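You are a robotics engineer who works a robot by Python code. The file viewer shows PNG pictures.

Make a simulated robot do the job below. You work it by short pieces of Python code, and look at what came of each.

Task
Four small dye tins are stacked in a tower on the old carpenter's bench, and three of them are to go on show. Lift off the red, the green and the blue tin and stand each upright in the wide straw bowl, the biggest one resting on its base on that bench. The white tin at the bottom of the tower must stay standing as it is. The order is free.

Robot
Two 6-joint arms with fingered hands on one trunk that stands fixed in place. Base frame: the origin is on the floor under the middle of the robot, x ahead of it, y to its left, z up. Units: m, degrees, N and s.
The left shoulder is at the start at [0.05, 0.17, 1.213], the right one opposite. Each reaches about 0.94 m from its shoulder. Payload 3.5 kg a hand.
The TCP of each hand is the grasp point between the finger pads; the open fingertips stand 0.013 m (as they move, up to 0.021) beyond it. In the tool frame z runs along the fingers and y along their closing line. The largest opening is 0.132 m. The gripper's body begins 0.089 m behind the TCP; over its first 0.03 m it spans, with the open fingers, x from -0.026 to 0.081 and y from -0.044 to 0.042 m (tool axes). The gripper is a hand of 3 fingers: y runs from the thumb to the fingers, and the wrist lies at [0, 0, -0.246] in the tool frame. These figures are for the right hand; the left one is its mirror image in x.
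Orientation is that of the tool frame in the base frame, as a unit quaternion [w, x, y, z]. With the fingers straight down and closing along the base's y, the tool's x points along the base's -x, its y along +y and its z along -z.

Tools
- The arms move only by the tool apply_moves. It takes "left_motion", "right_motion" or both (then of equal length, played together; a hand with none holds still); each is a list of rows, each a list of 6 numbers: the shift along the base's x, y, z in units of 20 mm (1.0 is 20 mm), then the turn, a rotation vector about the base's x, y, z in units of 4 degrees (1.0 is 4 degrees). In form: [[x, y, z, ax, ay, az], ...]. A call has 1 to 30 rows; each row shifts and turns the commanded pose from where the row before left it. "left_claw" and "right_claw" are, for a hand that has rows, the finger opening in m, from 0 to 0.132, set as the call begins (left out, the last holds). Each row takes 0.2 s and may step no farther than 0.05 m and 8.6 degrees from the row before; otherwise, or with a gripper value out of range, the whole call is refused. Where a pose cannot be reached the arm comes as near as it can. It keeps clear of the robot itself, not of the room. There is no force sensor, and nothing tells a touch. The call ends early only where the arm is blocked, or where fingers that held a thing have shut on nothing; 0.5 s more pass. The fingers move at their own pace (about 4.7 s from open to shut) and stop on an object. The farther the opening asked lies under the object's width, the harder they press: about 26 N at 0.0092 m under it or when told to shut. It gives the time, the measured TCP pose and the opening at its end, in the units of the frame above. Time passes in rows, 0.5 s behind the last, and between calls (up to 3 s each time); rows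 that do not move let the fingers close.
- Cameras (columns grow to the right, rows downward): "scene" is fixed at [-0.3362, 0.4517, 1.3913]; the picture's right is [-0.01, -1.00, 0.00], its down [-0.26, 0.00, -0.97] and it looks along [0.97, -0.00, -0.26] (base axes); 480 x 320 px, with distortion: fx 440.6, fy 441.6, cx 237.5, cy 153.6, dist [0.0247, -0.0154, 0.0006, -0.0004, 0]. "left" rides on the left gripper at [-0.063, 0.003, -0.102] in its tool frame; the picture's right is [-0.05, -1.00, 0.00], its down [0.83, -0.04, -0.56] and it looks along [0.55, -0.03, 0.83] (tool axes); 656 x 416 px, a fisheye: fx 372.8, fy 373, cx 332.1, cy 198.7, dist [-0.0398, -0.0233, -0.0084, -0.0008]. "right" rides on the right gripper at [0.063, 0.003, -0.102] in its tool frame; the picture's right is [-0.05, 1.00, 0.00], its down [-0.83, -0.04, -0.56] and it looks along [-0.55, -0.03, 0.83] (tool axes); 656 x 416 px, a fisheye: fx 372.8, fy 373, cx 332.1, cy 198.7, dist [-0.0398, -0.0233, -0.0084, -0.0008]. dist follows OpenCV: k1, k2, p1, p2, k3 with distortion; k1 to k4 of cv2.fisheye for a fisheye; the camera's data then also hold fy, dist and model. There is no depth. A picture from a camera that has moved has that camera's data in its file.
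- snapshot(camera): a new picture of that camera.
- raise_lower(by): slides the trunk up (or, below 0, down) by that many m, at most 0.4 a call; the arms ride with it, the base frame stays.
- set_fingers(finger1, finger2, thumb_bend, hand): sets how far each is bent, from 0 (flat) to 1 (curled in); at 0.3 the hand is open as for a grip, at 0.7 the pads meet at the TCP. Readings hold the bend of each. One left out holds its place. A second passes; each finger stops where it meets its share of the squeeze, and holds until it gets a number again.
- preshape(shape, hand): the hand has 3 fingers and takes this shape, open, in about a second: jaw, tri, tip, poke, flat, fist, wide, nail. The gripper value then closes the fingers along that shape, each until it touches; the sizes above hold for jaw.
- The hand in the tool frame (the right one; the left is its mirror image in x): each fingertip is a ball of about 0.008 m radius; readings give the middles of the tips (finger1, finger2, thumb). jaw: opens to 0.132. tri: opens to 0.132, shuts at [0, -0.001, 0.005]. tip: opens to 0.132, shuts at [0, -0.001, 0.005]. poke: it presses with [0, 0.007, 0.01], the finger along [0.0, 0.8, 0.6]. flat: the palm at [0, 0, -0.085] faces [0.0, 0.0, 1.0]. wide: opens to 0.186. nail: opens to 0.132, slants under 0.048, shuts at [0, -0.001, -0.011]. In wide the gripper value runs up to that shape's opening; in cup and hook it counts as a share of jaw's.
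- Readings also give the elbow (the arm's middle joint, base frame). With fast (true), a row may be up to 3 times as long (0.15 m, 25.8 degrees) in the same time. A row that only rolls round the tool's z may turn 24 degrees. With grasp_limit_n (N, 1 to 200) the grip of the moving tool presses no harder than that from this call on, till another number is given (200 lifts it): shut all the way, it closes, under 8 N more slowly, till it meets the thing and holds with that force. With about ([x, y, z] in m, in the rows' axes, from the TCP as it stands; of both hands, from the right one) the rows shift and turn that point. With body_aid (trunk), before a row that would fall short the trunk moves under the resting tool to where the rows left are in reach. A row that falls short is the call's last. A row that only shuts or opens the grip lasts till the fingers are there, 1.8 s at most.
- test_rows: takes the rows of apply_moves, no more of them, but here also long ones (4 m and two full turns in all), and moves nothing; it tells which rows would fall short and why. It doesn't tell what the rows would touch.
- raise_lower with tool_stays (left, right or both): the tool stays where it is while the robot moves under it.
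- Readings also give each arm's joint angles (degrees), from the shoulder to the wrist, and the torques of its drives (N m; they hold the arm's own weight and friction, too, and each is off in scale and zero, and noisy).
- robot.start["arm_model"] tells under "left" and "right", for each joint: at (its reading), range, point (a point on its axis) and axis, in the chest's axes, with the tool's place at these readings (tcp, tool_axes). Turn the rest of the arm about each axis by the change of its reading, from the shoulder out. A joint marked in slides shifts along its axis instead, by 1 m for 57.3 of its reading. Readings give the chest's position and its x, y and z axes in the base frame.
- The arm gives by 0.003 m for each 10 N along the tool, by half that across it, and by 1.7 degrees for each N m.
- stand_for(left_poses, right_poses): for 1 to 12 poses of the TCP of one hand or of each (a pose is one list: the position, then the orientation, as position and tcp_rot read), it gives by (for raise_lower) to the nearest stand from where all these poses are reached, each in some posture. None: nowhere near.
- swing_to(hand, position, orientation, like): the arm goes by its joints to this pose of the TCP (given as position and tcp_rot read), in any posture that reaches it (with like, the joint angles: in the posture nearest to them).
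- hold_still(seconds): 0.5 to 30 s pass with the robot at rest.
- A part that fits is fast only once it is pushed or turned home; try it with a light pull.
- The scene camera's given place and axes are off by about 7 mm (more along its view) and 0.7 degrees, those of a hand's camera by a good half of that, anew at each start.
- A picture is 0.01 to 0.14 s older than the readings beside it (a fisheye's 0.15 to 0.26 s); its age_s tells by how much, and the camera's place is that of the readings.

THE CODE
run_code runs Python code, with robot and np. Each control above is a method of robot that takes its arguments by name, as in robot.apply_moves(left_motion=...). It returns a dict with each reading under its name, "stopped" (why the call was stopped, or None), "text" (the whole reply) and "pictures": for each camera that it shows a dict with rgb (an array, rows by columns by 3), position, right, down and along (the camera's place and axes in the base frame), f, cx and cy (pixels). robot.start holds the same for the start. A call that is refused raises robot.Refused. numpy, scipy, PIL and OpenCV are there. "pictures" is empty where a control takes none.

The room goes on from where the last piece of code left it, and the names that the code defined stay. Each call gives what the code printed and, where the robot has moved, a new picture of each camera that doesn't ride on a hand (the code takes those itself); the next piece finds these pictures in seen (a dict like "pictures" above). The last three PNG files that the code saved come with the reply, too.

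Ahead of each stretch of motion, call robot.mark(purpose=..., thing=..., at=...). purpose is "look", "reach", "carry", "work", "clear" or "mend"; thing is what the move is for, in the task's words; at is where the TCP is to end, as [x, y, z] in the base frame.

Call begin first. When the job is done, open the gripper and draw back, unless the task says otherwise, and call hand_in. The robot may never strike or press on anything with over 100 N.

Request:
begin()

```text
The code runs in /workdir/runs/start0.
time: 0.0
left_position: [0.2207, 0.683, 1.1165]
left_tcp_rot: [0.0, 0.0, 1.0, 0.0]
left_grip_width: 0.1318
left_shape: jaw
left_bend: [0.3, 0.3, 0.3]
left_fingertips: [[-0.0129, 0.0741, 0.0049], [0.0122, 0.0734, 0.0055], [0.0003, -0.0742, 0.004]]
left_joint angles: [71.6, 105.7, 0.0, 8.0, 0.0, -105.6, 18.4]
left_joint torques: [-1.36, 13.17, -0.57, 7.34, -0.12, -0.09, -0.07]
left_elbow: [0.1916, 0.5897, 1.3395]
right_position: [0.5498, 0.1018, 1.2347]
right_tcp_rot: [0.001, 0.0, 1.0, 0.0]
right_grip_width: 0.1318
right_shape: jaw
right_bend: [0.3, 0.3, 0.3]
right_fingertips: [[0.0118, 0.0745, 0.0051], [-0.0122, 0.074, 0.0049], [0.0005, -0.0748, 0.0043]]
right_joint angles: [-28.5, 115.4, 0.0, 11.9, 0.0, -115.2, -61.5]
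right_joint torques: [-0.9, 19.75, -0.56, 7.38, 0.0, -0.01, -0.1]
right_elbow: [0.4718, 0.0543, 1.4382]
trunk travel left (down, up): [-0.698, 0.012]
chest position: [0.0003, 0.0009, 1.213]
chest axes: [[1.0, 0.0, -0.0005], [0.0, 1.0, -0.001], [0.0005, 0.001, 1.0]]
at 0 s; pictures: scene
```

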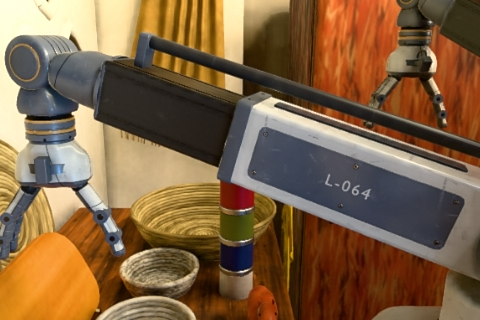

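```python
from PIL import Image
import json
def save(p,name,scale=1):
    im=Image.fromarray(p['rgb'])
    if scale!=1: im=im.resize((int(im.width*scale),int(im.height*scale)),Image.LANCZOS)
    im.save(name)
P0={}
for c in ['scene','left','right']:
    r=robot.snapshot(camera=c)
    p=r['pictures'][c]; P0[c]=p
    print(c,{k:v for k,v in p.items() if k!='rgb'})
    save(p,c+'.png',3 if c=='scene' else 2)
print(robot.start['arm_model'])
```

```text
scene {'position': array([-0.3362,  0.4517,  1.3913]), 'right': array([-0.005, -1.   ,  0.   ]), 'down': array([-0.256 ,  0.0013, -0.9667]), 'along': array([ 0.9667, -0.0048, -0.256 ]), 'f': 440.6, 'cx': 237.5, 'cy': 153.6, 'fy': 441.6, 'dist': array([ 0.0247, -0.0154,  0.0006, -0.0004,  0.    ]), 'model': 'radial', 'age_s': 0.113}
left {'position': array([0.2839, 0.6872, 1.2161]), 'right': array([ 5.200e-02, -9.986e-01, -4.000e-04]), 'down': array([-0.8305, -0.0434,  0.5554]), 'along': array([-0.5547, -0.0285, -0.8316]), 'f': 372.8, 'cx': 332.1, 'cy': 198.7, 'fy': 373.0, 'dist': array([-0.0398, -0.0233, -0.0084, -0.0008]), 'model': 'fisheye', 'age_s': 0.173}
right {'position': array([0.4849, 0.1042, 1.3372]), 'right': array([0.0535, 0.9986, 0.001 ]), 'down': array([ 0.8292, -0.045 ,  0.5572]), 'along': array([ 0.5564, -0.029 , -0.8304]), 'f': 372.8, 'cx': 332.1, 'cy': 198.7, 'fy': 373.0, 'dist': array([-0.0398, -0.0233, -0.0084, -0.0008]), 'model': 'fisheye', 'age_s': 0.179}
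{'left': {'at': [71.62, 105.66, 0.0, 8.02, 0.0, -105.61, 18.39], 'range': [[-107.0, 107.0], [38.0, 138.0], [0.0, 0.0], [0.0, 16.0], [-164.0, 164.0], [-115.0, 115.0], [-172.0, 172.0]], 'point': [[0.0494, 0.1689, -0.1291], [0.0493, 0.1688, 0.0009], [0.1404, 0.4428, 0.0822], [0.1889, 0.589, 0.1256], [0.1889, 0.589, 0.1256], [0.2193, 0.6804, 0.1527], [0.2193, 0.6805, 0.0877]], 'axis': [[-0.0005, -0.001, 1.0], [0.949, -0.3153, 0.0002], [0.0, 0.0, 0.0], [0.3035, 0.9135, 0.2709], [-0.3035, -0.9135, -0.2709], [0.949, -0.3153, 0.0003], [-0.0008, -0.0017, 1.0]], 'slides': [False, False, False, True, False, False, False], 'tcp': [0.2195, 0.6808, -0.0937], 'tool_axes': [[-1.0, -0.0002, -0.0008], [-0.0002, 1.0, 0.0017], [0.0008, 0.0017, -1.0]]}, 'right': {'at': [-28.5, 115.42, 0.0, 11.88, -0.05, -115.17, -61.52], 'range': [[-107.0, 107.0], [38.0, 138.0], [0.0, 0.0], [0.0, 16.0], [-164.0, 164.0], [-115.0, 115.0], [-172.0, 172.0]], 'point': [[0.0494, -0.1711, -0.1294], [0.0493, -0.1712, 0.0006], [0.2874, -0.042, 0.1296], [0.4678, 0.0558, 0.2274], [0.4678, 0.0558, 0.2274], [0.5471, 0.0989, 0.2704], [0.5474, 0.099, 0.2054]], 'axis': [[0.0005, 0.001, -1.0], [0.4771, -0.8788, -0.0006], [0.0, 0.0, 0.0], [0.7935, 0.4305, 0.4301], [0.7935, 0.4305, 0.4301], [0.4768, -0.879, 0.0001], [0.0048, 0.0025, -1.0]], 'slides': [False, False, False, True, False, False, False], 'tcp': [0.5483, 0.0995, 0.0241], 'tool_axes': [[-1.0, 0.0, -0.0048], [0.0, 1.0, 0.0025], [0.0048, 0.0025, -1.0]]}}
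at 0 s; pictures: scene.png, left.png, right.png
```

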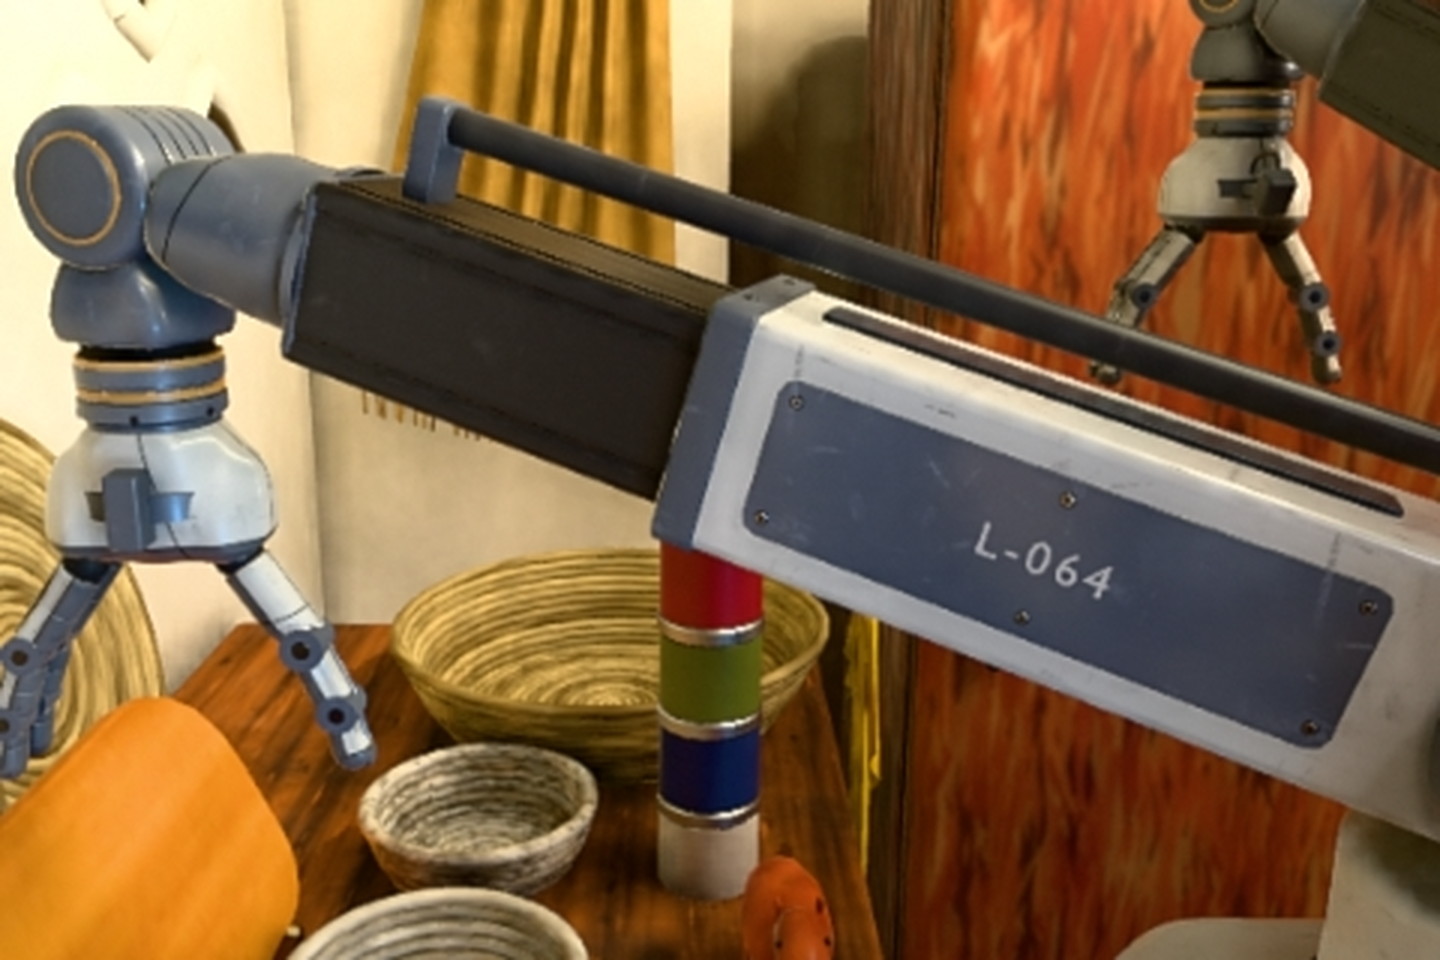

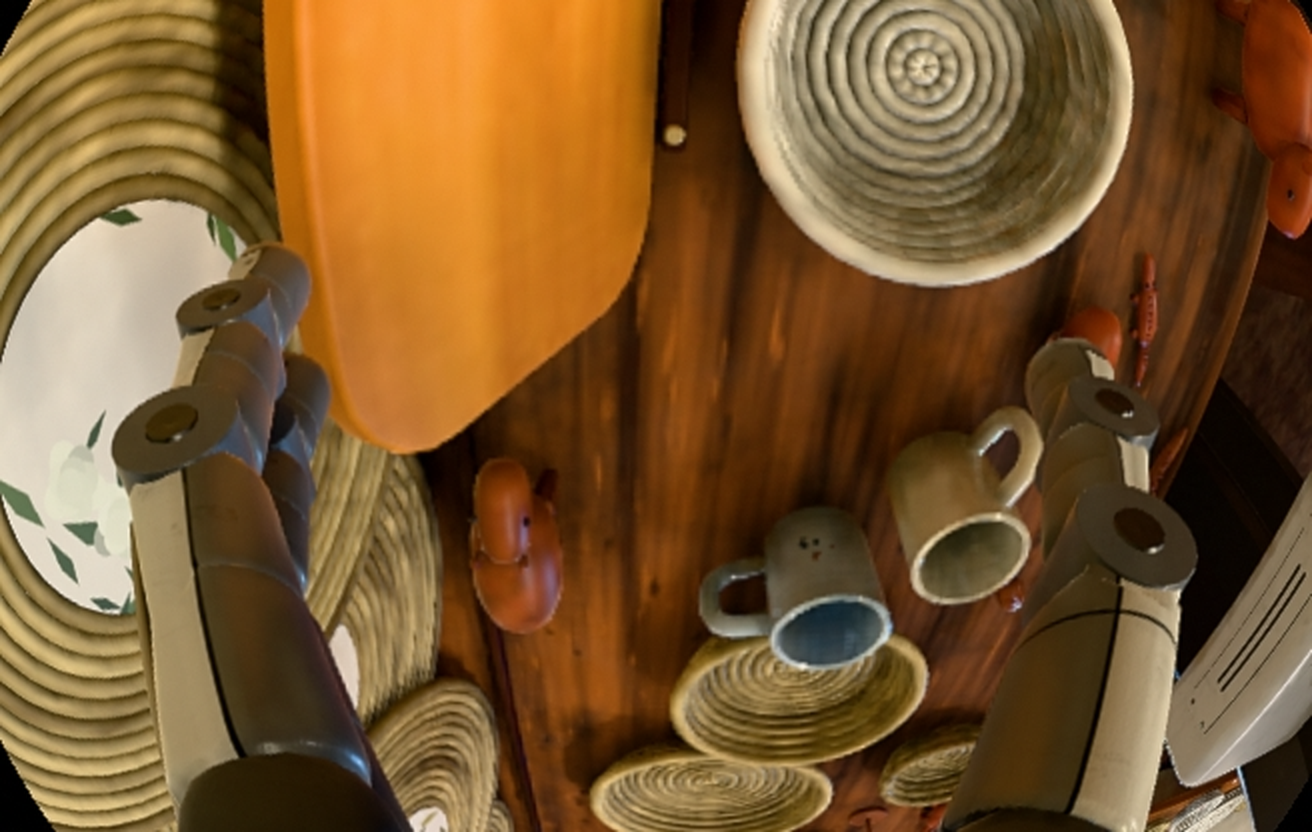

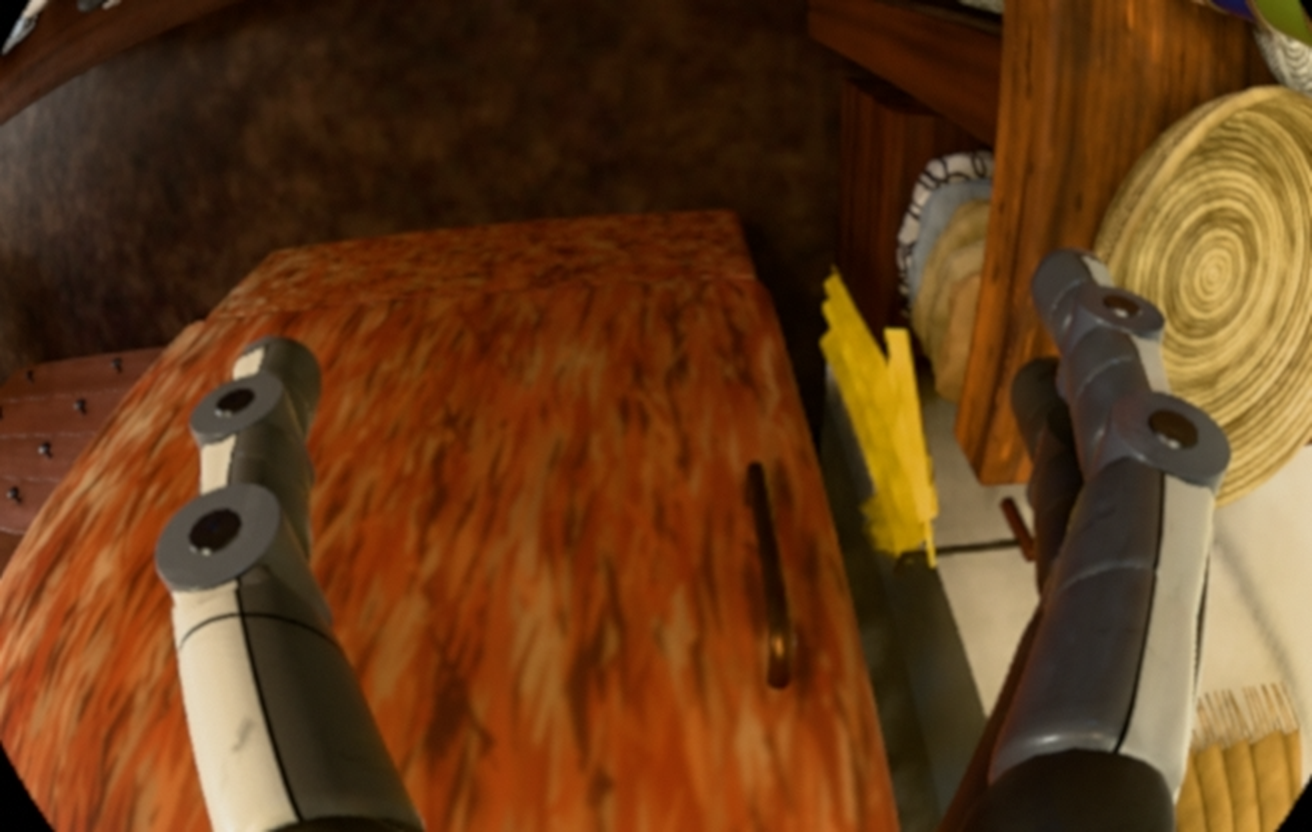

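```python
import cv2
from scipy.spatial.transform import Rotation as Rot
def Kof(p): return np.array([[p['f'],0,p['cx']],[0,p['fy'],p['cy']],[0,0,1.]])
def Rof(p): return np.array([p['right'],p['down'],p['along']]).T
def ray(p,u,v):
    pt=np.array([[[u,v]]],float)
    if p['model']=='fisheye': n=cv2.fisheye.undistortPoints(pt,Kof(p),np.array(p['dist'],float))
    else: n=cv2.undistortPoints(pt,Kof(p),np.array(p['dist'],float))
    d=Rof(p)@np.array([n[0,0,0],n[0,0,1],1.]); return np.array(p['position'],float),d/np.linalg.norm(d)
def proj(p,X):
    X=np.atleast_2d(np.array(X,float)); c=(X-p['position'])@Rof(p)
    if p['model']=='fisheye':
        r=np.hypot(c[:,0],c[:,1]); th=np.arctan2(r,c[:,2]); k=p['dist']
        td=th*(1+k[0]*th**2+k[1]*th**4+k[2]*th**6+k[3]*th**8)
        s=td/np.maximum(r,1e-9)
        return np.c_[p['f']*c[:,0]*s+p['cx'],p['fy']*c[:,1]*s+p['cy']]
    uv,_=cv2.projectPoints(c.reshape(-1,1,3),np.zeros(3),np.zeros(3),Kof(p),np.array(p['dist'],float))
    return uv.reshape(-1,2)
def tri(*obs):
    A=np.zeros((3,3));b=np.zeros(3);rs=[]
    for p,u,v in obs:
        o,d=ray(p,u,v);M=np.eye(3)-np.outer(d,d);A+=M;b+=M@o;rs.append((o,M))
    X=np.linalg.solve(A,b);return X,[np.linalg.norm(M@(X-o)) for o,M in rs]
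def onz(p,u,v,z):
    o,d=ray(p,u,v);return o+d*(z-o[2])/d[2]
def crop(p,box,name,s=6):
    im=Image.fromarray(p['rgb']).crop(box); im=im.resize((im.width*s,im.height*s),Image.BICUBIC); im.save(name)
np.set_printoptions(precision=4,suppress=True)
print(tri((P0['scene'],200,232),(P0['right'],606,137)))
crop(P0['scene'],(110,170,300,320),'a.png',7)
crop(P0['right'],(456,0,656,280),'b.png',4)
```

```text
(array([0.6804, 0.5359, 0.9133]), [np.float64(0.007621038882812166), np.float64(0.007621038882812159)])
at 0 s; pictures: a.png, b.png
```

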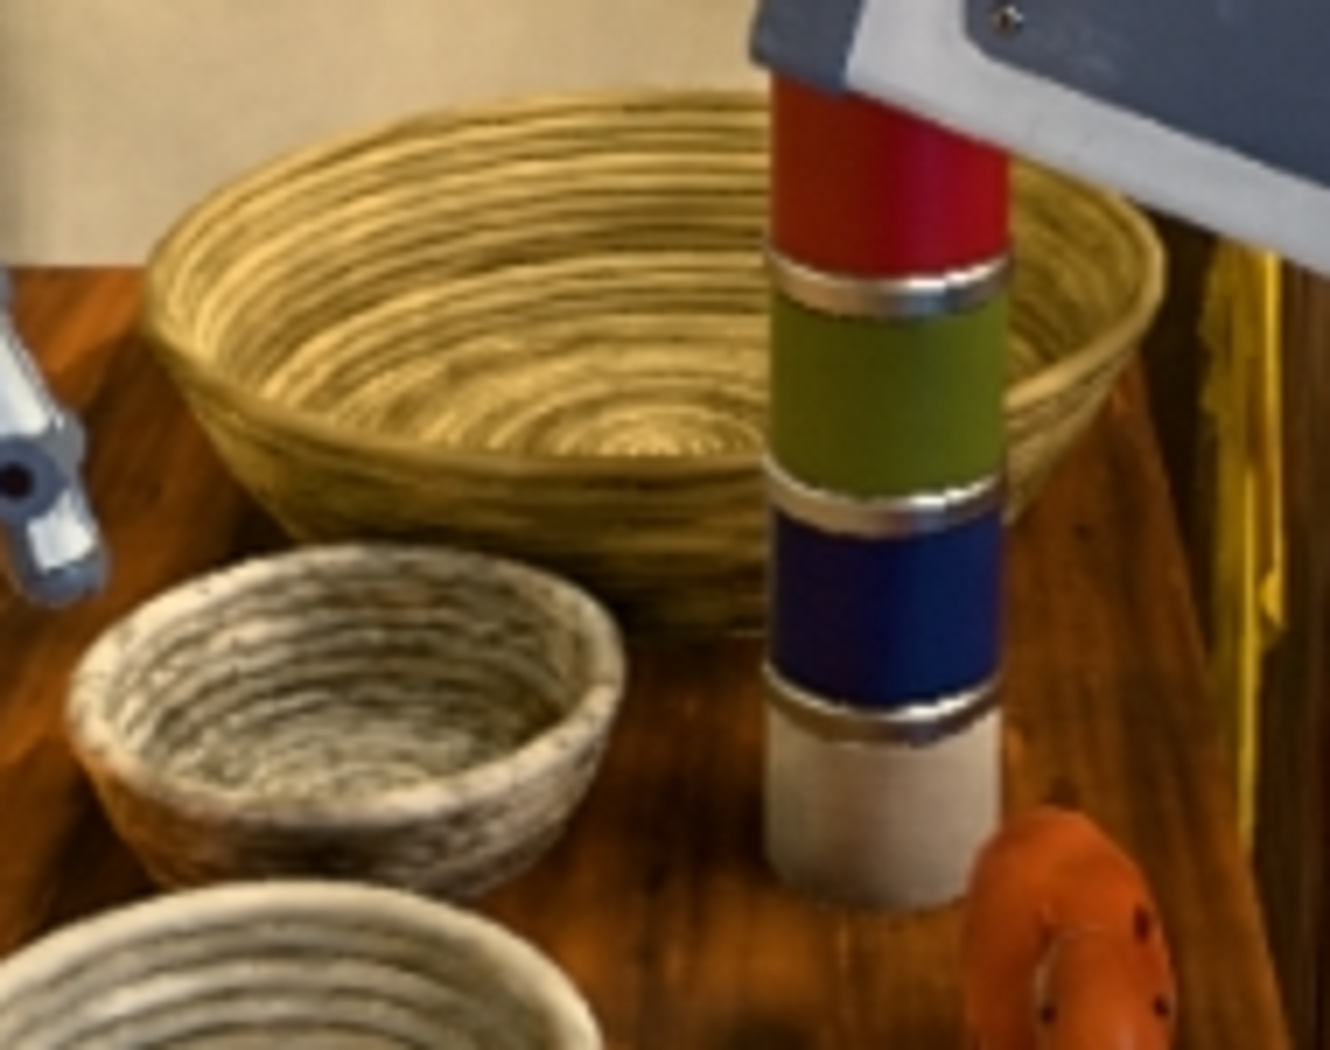

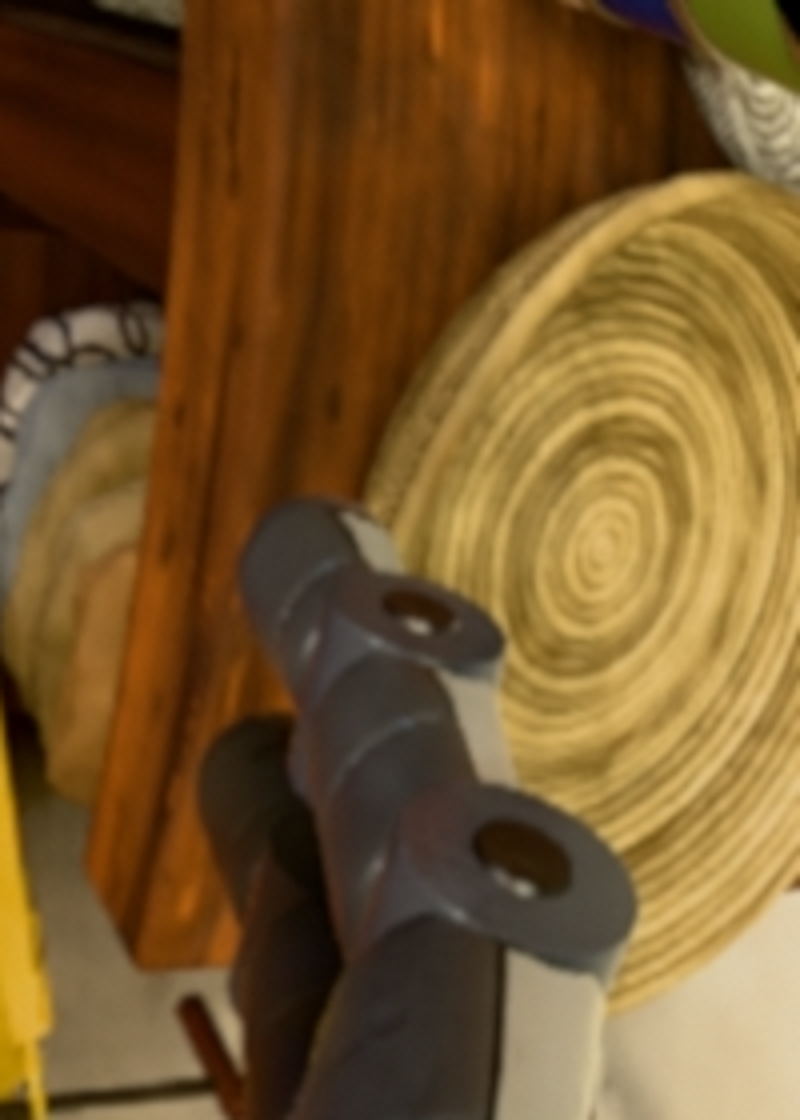

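```python
S=P0['scene'];L=P0['left'];R=P0['right']
print('bowl ctr',tri((S,110+650/7-.5,170+450/7-.5),(R,456+603/4-.5,549/4-.5)))
# duck eyes, etc
print('duck eye',tri((S,110+1047/7-.5,170+1012/7-.5),(L,1291/2-.5,194/2-.5)))
print('peg',tri((S,292/3-.5,931/3-.5),(L,675/2-.5,134/2-.5)))
for z in [0.86,0.88,0.9,0.92]:
    b=onz(S,110+882/7-.5,170+908/7-.5,z); dep=(b-S['position'])@S['along']
    print(z,'tower front base',b,'diam',236/7*(dep+.025)/440.6)
    print('   bench edge scene',onz(S,110+1140/7,170+370/7,z),onz(S,110+1290/7,170+1030/7,z),'right',onz(R,456+186/4,0,z),onz(R,456+90/4,865/4,z),'left',onz(L,1265/2,240/2,z),onz(L,1180/2,460/2,z))
    print('   far edge',onz(S,110+100/7,170+268/7,z),onz(R,456+200/4,968/4,z))
# right cam: tower silhouette rays
for u,v in [(456+690/4,45/4),(456+795/4,92/4),(456+600/4,12/4)]:
    o,d=ray(R,u,v); print(o+d*(0.45-o[1])/d[1])
```

```text
bowl ctr (array([0.678 , 0.5321, 0.9127]), [np.float64(0.0039847765422076475), np.float64(0.003984776542207787)])
duck eye (array([0.2533, 0.4132, 0.9869]), [np.float64(0.004555971344982966), np.float64(0.004555971344982865)])
peg (array([0.2371, 0.6696, 1.0002]), [np.float64(0.012786640040333384), np.float64(0.012786640040333582)])
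0.86 tower front base [0.481  0.4518 0.86  ] diam 0.07277136495152296
   bench edge scene [0.8715 0.3411 0.86  ] [0.4198 0.3365 0.86  ] right [0.4978 0.3321 0.86  ] [0.8539 0.3338 0.86  ] left [0.1976 0.2699 0.86  ] [0.0092 0.2744 0.86  ]
   far edge [0.989  0.8079 0.86  ] [0.9186 0.4042 0.86  ]
0.88 tower front base [0.4503 0.4518 0.88  ] diam 0.07010400605299788
   bench edge scene [0.826  0.3453 0.88  ] [0.3913 0.3409 0.88  ] right [0.4972 0.3225 0.88  ] [0.8385 0.3242 0.88  ] left [0.2025 0.2934 0.88  ] [0.0246 0.2976 0.88  ]
   far edge [0.9392 0.7945 0.88  ] [0.9004 0.3917 0.88  ]
0.9 tower front base [0.4195 0.4518 0.9   ] diam 0.0674366471544728
   bench edge scene [0.7806 0.3495 0.9   ] [0.3629 0.3452 0.9   ] right [0.4967 0.313  0.9   ] [0.823  0.3146 0.9   ] left [0.2073 0.3168 0.9   ] [0.04   0.3208 0.9   ]
   far edge [0.8893 0.7811 0.9   ] [0.8822 0.3791 0.9   ]
0.92 tower front base [0.3887 0.4518 0.92  ] diam 0.0647692882559477
   bench edge scene [0.7351 0.3536 0.92  ] [0.3344 0.3495 0.92  ] right [0.4962 0.3034 0.92  ] [0.8075 0.3049 0.92  ] left [0.2121 0.3402 0.92  ] [0.0555 0.3439 0.92  ]
   far edge [0.8394 0.7677 0.92  ] [0.864  0.3665 0.92  ]
[0.4625 0.45   1.0085]
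[0.4618 0.45   1.0636]
[0.4624 0.45   0.958 ]
at 0 s; pictures: none, as the robot has not moved
```

```python
def rect(p,z,c,half,n=800):
    # picture up = +x, left = +y
    xs=c[0]+np.linspace(half,-half,n); ys=c[1]+np.linspace(half,-half,n)
    X,Y=np.meshgrid(xs,ys,indexing='ij')
    uv=proj(p,np.c_[X.ravel(),Y.ravel(),np.full(n*n,z)]).astype(np.float32).reshape(n,n,2)
    im=cv2.remap(p['rgb'],uv[...,0],uv[...,1],cv2.INTER_CUBIC)
    return im
def rings(im,half,rs,col=(0,0,255)):
    n=im.shape[0]
    for r in rs: cv2.circle(im,(n//2,n//2),int(r/half*n/2),col,1)
    return im
def avg(c,n=6):
    ps=[robot.snapshot(camera=c)['pictures'][c] for i in range(n)]
    p=dict(ps[-1]); p['rgb']=np.mean([q['rgb'] for q in ps],0).round().astype(np.uint8); return p
cR=onz(R,456+603/4-.5,549/4-.5,0.91); cS=onz(S,110+650/7-.5,170+450/7-.5,0.91)
print(cR,cS)
a=rings(rect(R,0.91,cR,0.22),0.22,[.05,.1]); b=rings(rect(S,0.91,cS,0.22),0.22,[.05,.1])
Image.fromarray(np.hstack([a,b])).save('a.png')
for v in [908,742,712,535,500,318,282]:
    o,d=ray(S,110+885/7-.5,170+v/7-.5); print(v,o+d*(0.41-o[0])/d[0])
```

```text
[0.6767 0.5295 0.91  ] [0.6912 0.5355 0.91  ]
908 [0.41   0.451  0.9062]
742 [0.41   0.4509 0.9565]
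712 [0.41   0.4509 0.9654]
535 [0.41   0.4509 1.0172]
500 [0.41   0.4509 1.0273]
318 [0.41   0.4508 1.0787]
282 [0.41   0.4508 1.0886]
at 0 s; pictures: a.png
```

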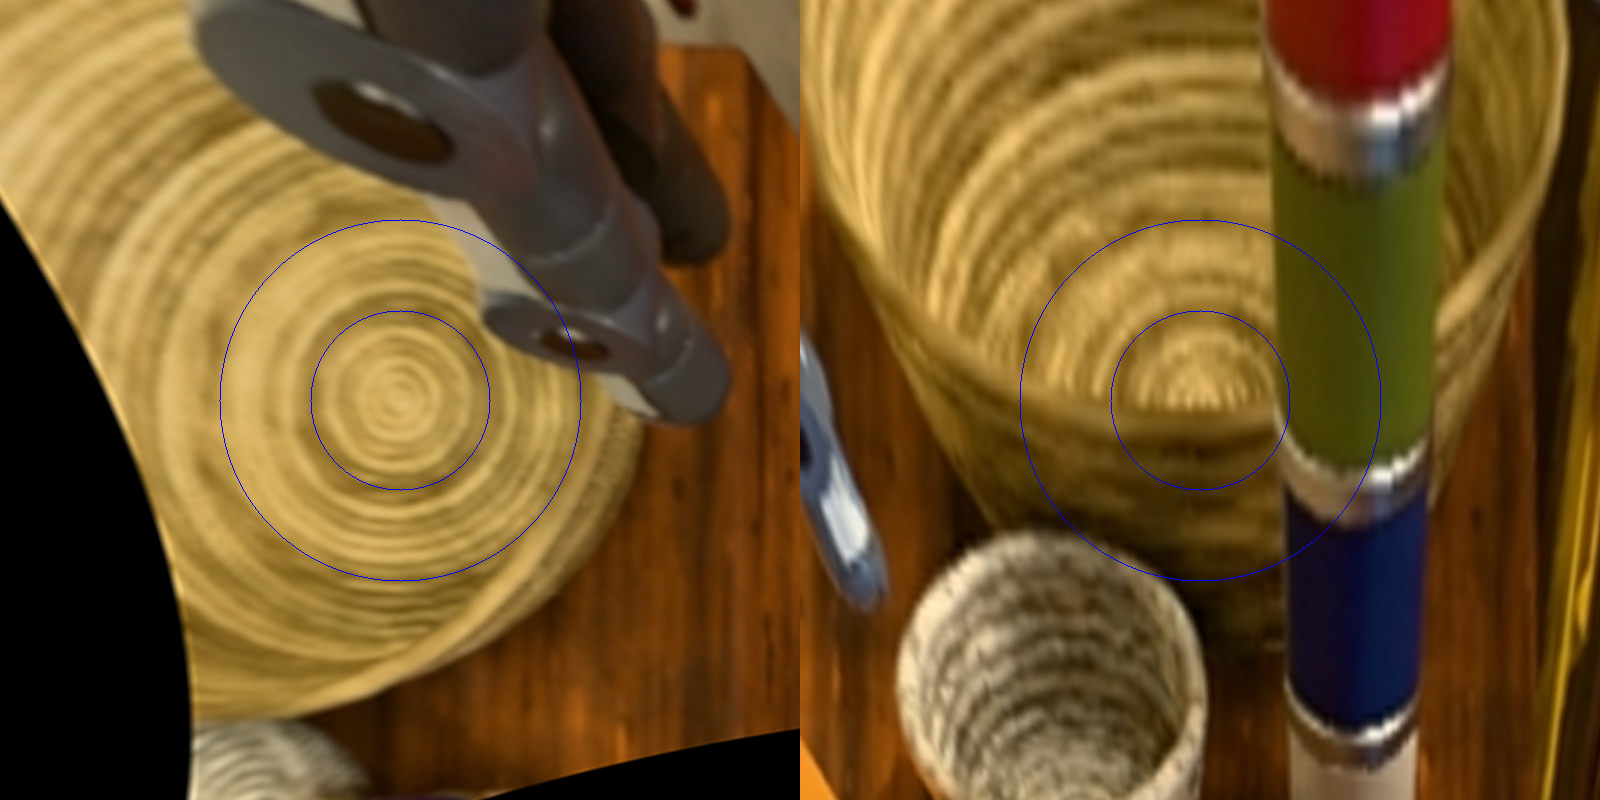

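```python
from scipy import ndimage as ndi
def profile_map(p,c,angs,rs,zs,mask=None):
    g=p['rgb'].astype(float).mean(2); hp=ndi.gaussian_filter(g,0.6)/ndi.gaussian_filter(g,2.5)-1
    out=np.zeros((len(zs),len(rs)))
    for i,z in enumerate(zs):
        A,Rr=np.meshgrid(angs,rs)
        uv=proj(p,np.c_[(c[0]+Rr*np.cos(A)).ravel(),(c[1]+Rr*np.sin(A)).ravel(),np.full(A.size,z)])
        val=ndi.map_coordinates(hp,[uv[:,1],uv[:,0]],order=1,cval=0).reshape(A.shape)
        w=np.ones_like(val) if mask is None else ndi.map_coordinates(mask.astype(float),[uv[:,1],uv[:,0]],order=0,cval=0).reshape(A.shape)
        out[i]=(val*w).sum(1)/np.sqrt((w.sum(1)+1e-6)*((val**2*w).sum(1)+1e-9))
    return out
m=np.zeros(R['rgb'].shape[:2],np.uint8)
poly=np.array([(795,260),(660,240),(540,350),(450,480),(430,550),(520,620),(530,770),(640,850),(660,950),(795,850)])/4+[456,0]
cv2.fillPoly(m,[poly.astype(np.int32)],1)
rs=np.arange(0.005,0.18,0.0005); zs=np.arange(0.89,1.0,0.0005)
o=profile_map(R,cR,np.linspace(0,2*np.pi,180),rs,zs,m)
e=ndi.gaussian_filter1d(o**2,4,axis=1)
im=cv2.applyColorMap((np.clip(e/e.max(),0,1)*255).astype(np.uint8)[::-1],cv2.COLORMAP_JET)[...,::-1]
Image.fromarray(im).resize((len(rs)*4,len(zs)*4)).save('a.png')
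for j in range(10,len(rs),10): print(round(rs[j],3),round(zs[e[:,j].argmax()],4),round(e[:,j].max(),2))
R0=Rot.from_quat([0,1,0,0])
def ori(yaw,tilt): return Rot.from_euler('z',yaw,degrees=True)*Rot.from_euler('y',-tilt,degrees=True)*R0
def q(r): x=r.as_quat(); return [x[3],x[0],x[1],x[2]]
def fromq(w): return Rot.from_quat([w[1],w[2],w[3],w[0]])
print(ori(30,20).as_matrix())
for t in [10,15,20,25,30]:
  for yw in [35,0,-25]:
    poses=[[0.435,0.448,z]+q(ori(yw,t)) for z in [1.0,1.12,1.19]]+[[0.72,0.53,z]+q(ori(30,t)) for z in [0.95,1.08]]
    print(t,yw,robot.stand_for(left_poses=poses)['text'])
```

```text
0.01 0.978 0.45
0.015 0.971 0.39
0.02 0.911 0.69
0.025 0.911 0.66
0.03 0.911 0.61
0.035 0.911 0.67
0.04 0.9115 0.66
0.045 0.9125 0.51
0.05 0.9105 0.68
0.055 0.9105 0.62
0.06 0.9115 0.64
0.065 0.9115 0.65
0.07 0.912 0.77
0.075 0.911 0.57
0.08 0.913 0.52
0.085 0.911 0.51
0.09 0.913 0.55
0.095 0.905 0.32
0.1 0.914 0.45
0.105 0.911 0.47
0.11 0.9075 0.66
0.115 0.903 0.68
0.12 0.9135 0.77
0.125 0.91 0.7
0.13 0.905 0.69
0.135 0.9185 0.74
0.14 0.931 0.83
0.145 0.928 0.91
0.15 0.937 0.87
0.155 0.929 0.84
0.16 0.9675 0.91
0.165 0.9835 0.95
0.17 0.9825 0.95
0.175 0.977 0.93
[[-0.8138 -0.5     0.2962]
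 [-0.4698  0.866   0.171 ]
 [-0.342   0.     -0.9397]]
10 35 by: None
10 0 by: None
10 -25 by: None
15 35 by: None
15 0 by: None
15 -25 by: None
20 35 by: None
20 0 by: None
20 -25 by: None
25 35 by: None
25 0 by: None
25 -25 by: None
30 35 by: None
30 0 by: None
30 -25 by: 0.0
at 0 s; pictures: scene, a.png
```

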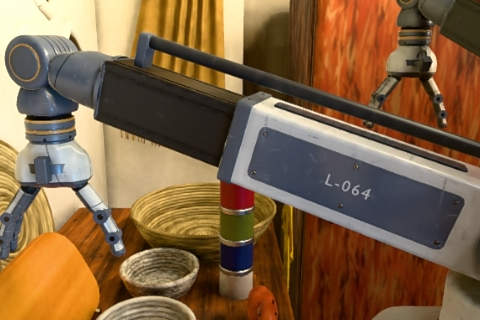

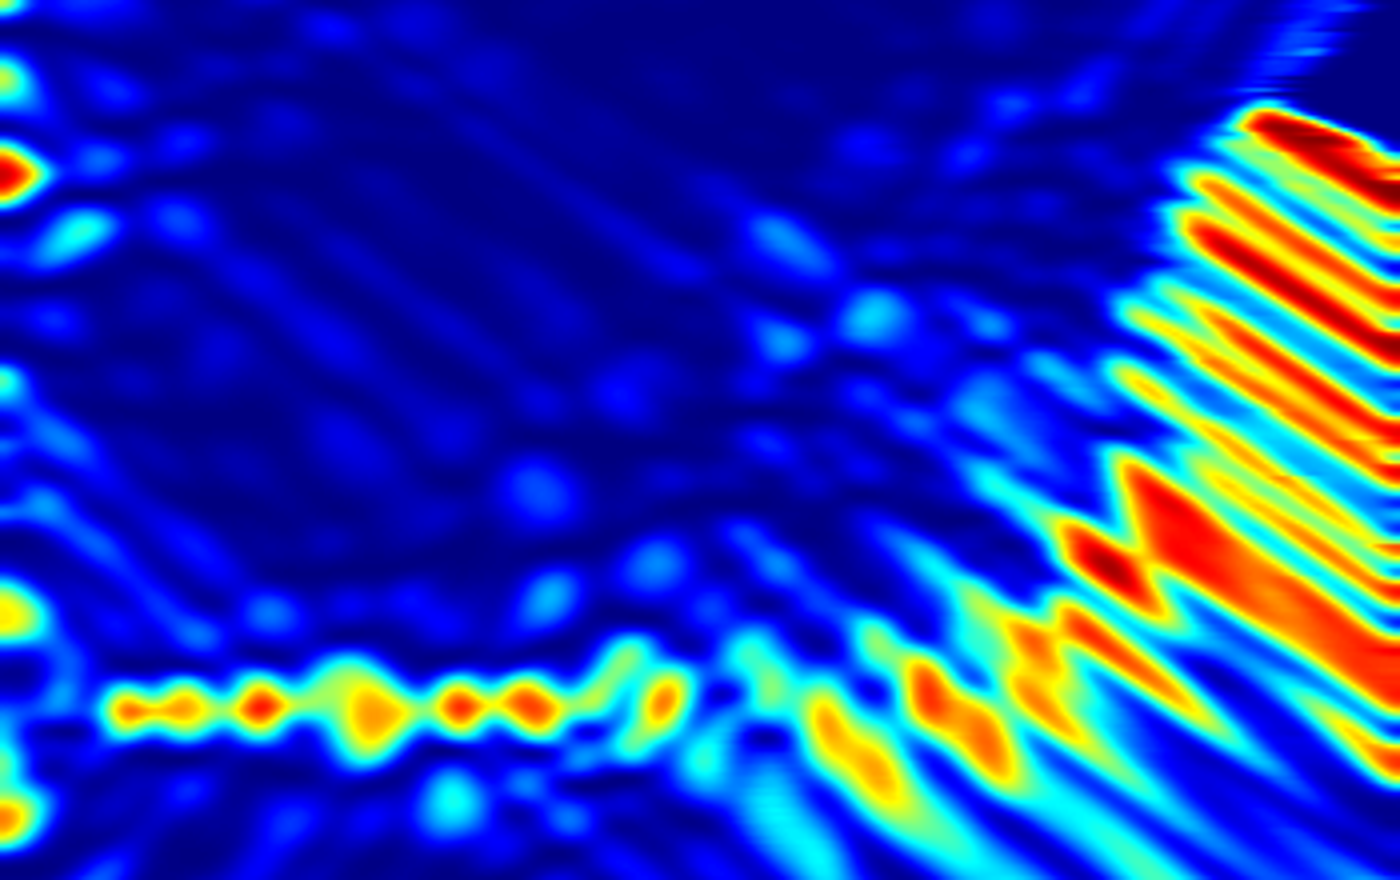

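```python
from scipy.spatial.transform import Slerp
cmd={'p':np.array(robot.start['left_position'],float),'r':fromq(robot.start['left_tcp_rot'])}
def bez(ctrl,t):
    c=[np.array(x,float) for x in ctrl]
    while len(c)>1: c=[(1-t)*a+t*b for a,b in zip(c[:-1],c[1:])]
    return c[0]
def plan(ctrl,r1=None,n=None,step=0.025,start=None,rot_end=1.0):
    st=start or cmd
    ctrl=[st['p']]+list(ctrl); r0=st['r']; r1=r0 if r1 is None else r1
    ts=np.linspace(0,1,400); pts=np.array([bez(ctrl,t) for t in ts])
    s=np.r_[0,np.cumsum(np.linalg.norm(np.diff(pts,axis=0),axis=1))]+ts*1e-9
    ang=np.degrees((r1*r0.inv()).magnitude())
    if n is None: n=int(max(2,np.ceil(s[-1]/step),np.ceil(ang/4/rot_end)))
    u=np.linspace(0,1,n+1); u=0.3*u+0.7*(3*u**2-2*u**3)
    P=np.array([np.interp(u*s[-1],s,pts[:,k]) for k in range(3)]).T
    Rs=Slerp([0,1],Rot.concatenate([r0,r1]))(np.clip(u/rot_end,0,1))
    rows=[list((P[i+1]-P[i])/0.02)+list((Rs[i+1]*Rs[i].inv()).as_rotvec(degrees=True)/4) for i in range(n)]
    return [[float(x) for x in r] for r in rows],P,Rs
def show(r):
    print('t',r['time'],'stopped',r['stopped'],'pos',np.array(r['left_position']),'err',np.array(r['left_position'])-cmd['p'],'rot err',(fromq(r['left_tcp_rot'])*cmd['r'].inv()).as_rotvec(degrees=True).round(2),'w',r['left_grip_width'])
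    print('   q',r['left_joint angles'],'tau',r['left_joint torques'],'chest',r['chest position'])
def go(ctrl,r1=None,n=None,step=0.025,rot_end=1.0,**kw):
    rows,P,Rs=plan(ctrl,r1,n,step,rot_end=rot_end)
    r=robot.apply_moves(left_motion=rows,**kw)
    cmd['p']=P[-1];cmd['r']=Rs[-1]; show(r); return r
def wrist(p,r,sz=1.213):
    w=np.array(p)-0.246*r.as_matrix()[:,2]-[0.05,0.17,sz]; d=np.linalg.norm(w)
    return round(d,3),round(np.degrees(np.arccos(w@r.as_matrix()[:,2]/d)),1)
rows,P,Rs=plan([[0.27,0.63,1.215],[0.38,0.51,1.215],[0.435,0.448,1.21]],ori(0,16))
for p_,r_ in zip(P,Rs): print(p_,wrist(p_,r_))
print(robot.test_rows(left_motion=rows)['text'])
def testseq(seq):
    st=dict(cmd);rows=[]
    for p_,r_ in seq:
        rows.append([float(x) for x in list((np.array(p_)-st['p'])/0.02)+list((r_*st['r'].inv()).as_rotvec(degrees=True)/4)]); st={'p':np.array(p_),'r':r_}
        print(p_,wrist(p_,r_))
    print(robot.test_rows(left_motion=rows)['text'])
testseq([([0.435,0.448,1.21],ori(0,16)),([0.435,0.448,1.12],ori(0,16)),([0.435,0.448,1.16],ori(0,16)),([0.67,0.588,1.08],ori(28,16)),([0.67,0.588,0.94],ori(28,16)),([0.67,0.588,1.08],ori(28,16)),([0.435,0.448,1.14],ori(-5,16)),([0.435,0.448,1.06],ori(-5,16)),([0.435,0.448,1.1],ori(-5,16)),([0.722,0.496,1.06],ori(28,16)),([0.722,0.496,.94],ori(28,16))])
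```

```text
[0.2207 0.683  1.1165] (np.float64(0.561), np.float64(105.5))
[0.2253 0.6781 1.1251] (np.float64(0.56), np.float64(106.2))
[0.2332 0.6695 1.1377] (np.float64(0.557), np.float64(107.4))
[0.2448 0.657  1.1525] (np.float64(0.553), np.float64(108.7))
[0.2598 0.6407 1.1674] (np.float64(0.547), np.float64(110.0))
[0.2779 0.621  1.1808] (np.float64(0.54), np.float64(111.1))
[0.2982 0.5989 1.1919] (np.float64(0.531), np.float64(111.8))
[0.3198 0.5753 1.2003] (np.float64(0.523), np.float64(112.0))
[0.3418 0.5512 1.206 ] (np.float64(0.514), np.float64(111.8))
[0.3632 0.5277 1.2096] (np.float64(0.505), np.float64(111.2))
[0.3833 0.5056 1.2113] (np.float64(0.498), np.float64(110.3))
[0.4012 0.4857 1.2117] (np.float64(0.492), np.float64(109.2))
[0.4163 0.469  1.2113] (np.float64(0.487), np.float64(108.1))
[0.4278 0.4561 1.2106] (np.float64(0.484), np.float64(107.2))
[0.435 0.448 1.21 ] (np.float64(0.482), np.float64(106.5))
every row is in reach
left fingertips at the last pose, as now bent (base frame): [[0.447, 0.521, 1.21], [0.424, 0.521, 1.203], [0.436, 0.372, 1.207]]
[0.435, 0.448, 1.21] (np.float64(0.482), np.float64(106.5))
[0.435, 0.448, 1.12] (np.float64(0.446), np.float64(96.5))
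[0.435, 0.448, 1.16] (np.float64(0.46), np.float64(101.1))
[0.67, 0.588, 1.08] (np.float64(0.688), np.float64(82.8))
[0.67, 0.588, 0.94] (np.float64(0.681), np.float64(71.0))
[0.67, 0.588, 1.08] (np.float64(0.688), np.float64(82.8))
[0.435, 0.448, 1.14] (np.float64(0.456), np.float64(99.7))
[0.435, 0.448, 1.06] (np.float64(0.434), np.float64(90.0))
[0.435, 0.448, 1.1] (np.float64(0.443), np.float64(95.0))
[0.722, 0.496, 1.06] (np.float64(0.684), np.float64(81.0))
[0.722, 0.496, 0.94] (np.float64(0.68), np.float64(70.9))
every row is in reach
left fingertips at the last pose, as now bent (base frame): [[0.698, 0.566, 0.94], [0.678, 0.555, 0.933], [0.758, 0.429, 0.937]]
at 0 s; pictures: scene
```

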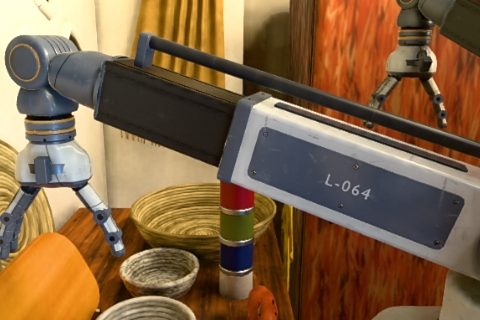

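```python
robot.mark(purpose='reach',thing='red tin',at=[0.435,0.448,1.12])
r=go([[0.265,0.635,1.215],[0.37,0.52,1.215],[0.425,0.458,1.21]],ori(0,16),left_claw=0.104)
def snap():
    return {c:robot.snapshot(camera=c)['pictures'][c] for c in ['scene','right','left']}
P1=snap(); r1=r
save(P1['scene'],'scene.png',3);save(P1['left'],'left.png',2)
```

```text
t 4.0 stopped None pos [0.4231 0.4576 1.2103] err [-0.0019 -0.0004  0.0003] rot err [-0.11  0.02 -0.02] w 0.1034
   q [43.2, 119.4, 0.0, 3.5, 11.4, -107.2, 51.4] tau [-1.65, 10.14, -0.6, 13.08, -0.03, 0.22, -0.04] chest [0.0004, 0.0005, 1.213]
at 4 s; pictures: scene, scene.png, left.png
```

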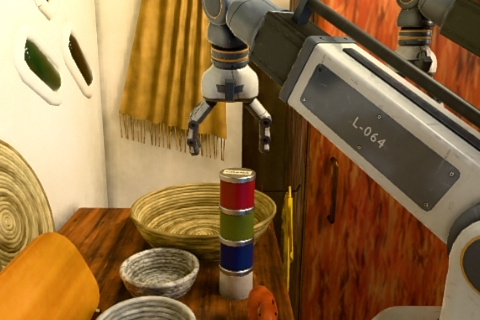

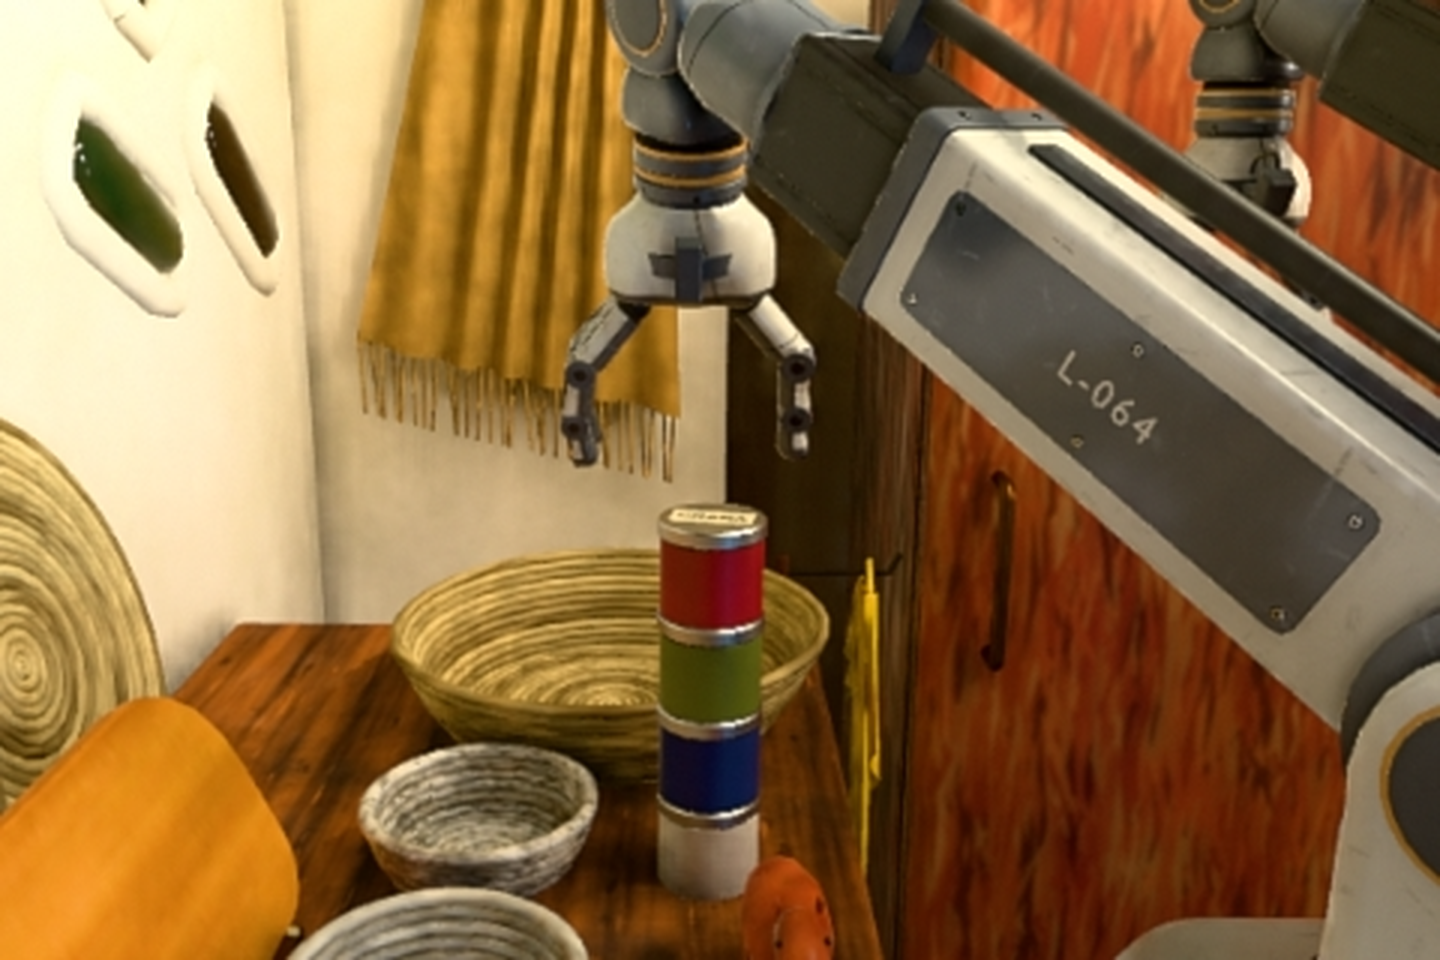

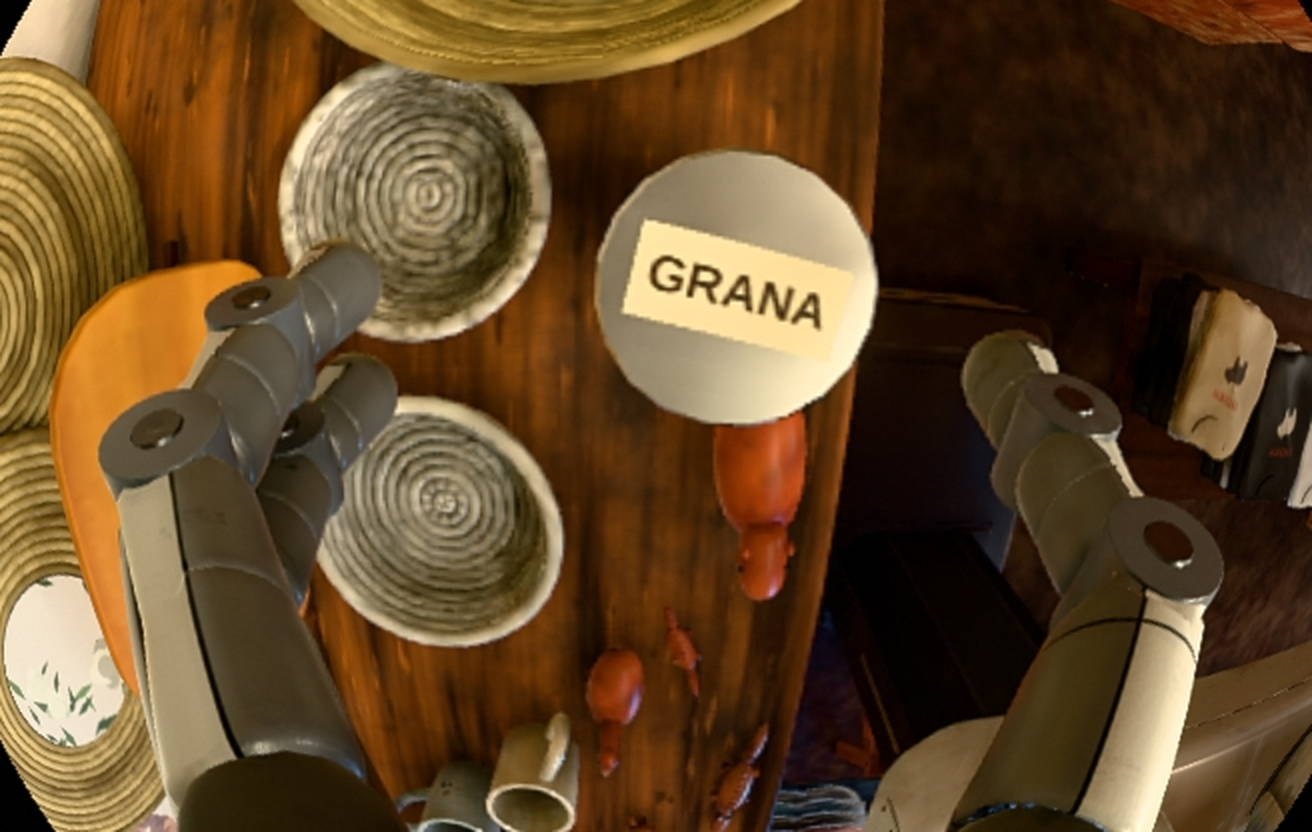

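```python
def tips(r,h='left'):
    return np.array(r[h+'_position'])+fromq(r[h+'_tcp_rot']).apply(np.array(r[h+'_fingertips']))
def ballpts(p,c,rad=0.008):
    d=c-p['position'];D=np.linalg.norm(d);d/=D;a=np.cross(d,[0.3,0.1,1]);a/=np.linalg.norm(a);b=np.cross(d,a)
    t=np.linspace(0,2*np.pi,40)[:,None];return c+rad*(np.cos(t)*a+np.sin(t)*b)
def circ(c,rad,n=60):
    t=np.linspace(0,2*np.pi,n);return np.array(c)+rad*np.c_[np.cos(t),np.sin(t),0*t]
def over(p,curves,box=None,s=3,col=(0,255,255)):
    box=box or (0,0,p['rgb'].shape[1],p['rgb'].shape[0])
    im=Image.fromarray(p['rgb']).crop(box); im=np.array(im.resize((im.width*s,im.height*s),Image.BICUBIC))
    for cv in curves:
        uv=(proj(p,cv)+.5-box[:2])*s-.5
        cv2.polylines(im,[(uv*16).round().astype(np.int32)],False,col,1,cv2.LINE_AA,4)
    return im
L1=P1['left'];S1=P1['scene']
pts=[(596,290),(878,290),(735,150),(735,425),(637,192),(835,190),(637,385),(838,385)]
def fitcirc(P):
    P=np.array(P);A=np.c_[2*P[:,0],2*P[:,1],np.ones(len(P))];s=np.linalg.lstsq(A,(P[:,:2]**2).sum(1),rcond=None)[0]
    return s[0],s[1],np.sqrt(s[2]+s[0]**2+s[1]**2)
for z in [1.14,1.15,1.16]:
    print(z,np.array(fitcirc([onz(L1,u/2-.5,v/2-.5,z) for u,v in pts])))
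print(tri((L1,737/2-.5,288/2-.5),(S1,713/3-.5,519/3-.5)))
print('small bowl centre',tri((L1,443/2-.5,502/2-.5),(L,922/2-.5,66/2-.5)))
Image.fromarray(over(S1,[ballpts(S1,c) for c in tips(r1)],(170,90,290,220),8)).save('a.png')
Image.fromarray(over(L1,[ballpts(L1,c) for c in tips(r1)],(100,60,600,280),3)).save('b.png')
Image.fromarray(over(S,[ballpts(S,c) for c in np.r_[tips(robot.start),tips(robot.start,'right')]],None,3)).save('c.png')
```

```text
1.14 [0.4259 0.4369 0.036 ]
1.15 [0.4275 0.4381 0.034 ]
1.16 [0.4292 0.4394 0.0321]
(array([0.429 , 0.444 , 1.1538]), [np.float64(0.0045152410866412295), np.float64(0.004515241086641157)])
small bowl centre (array([0.2543, 0.5814, 0.9218]), [np.float64(0.0003430009355708755), np.float64(0.0003430009355708355)])
at 4 s; pictures: a.png, b.png, c.png
```

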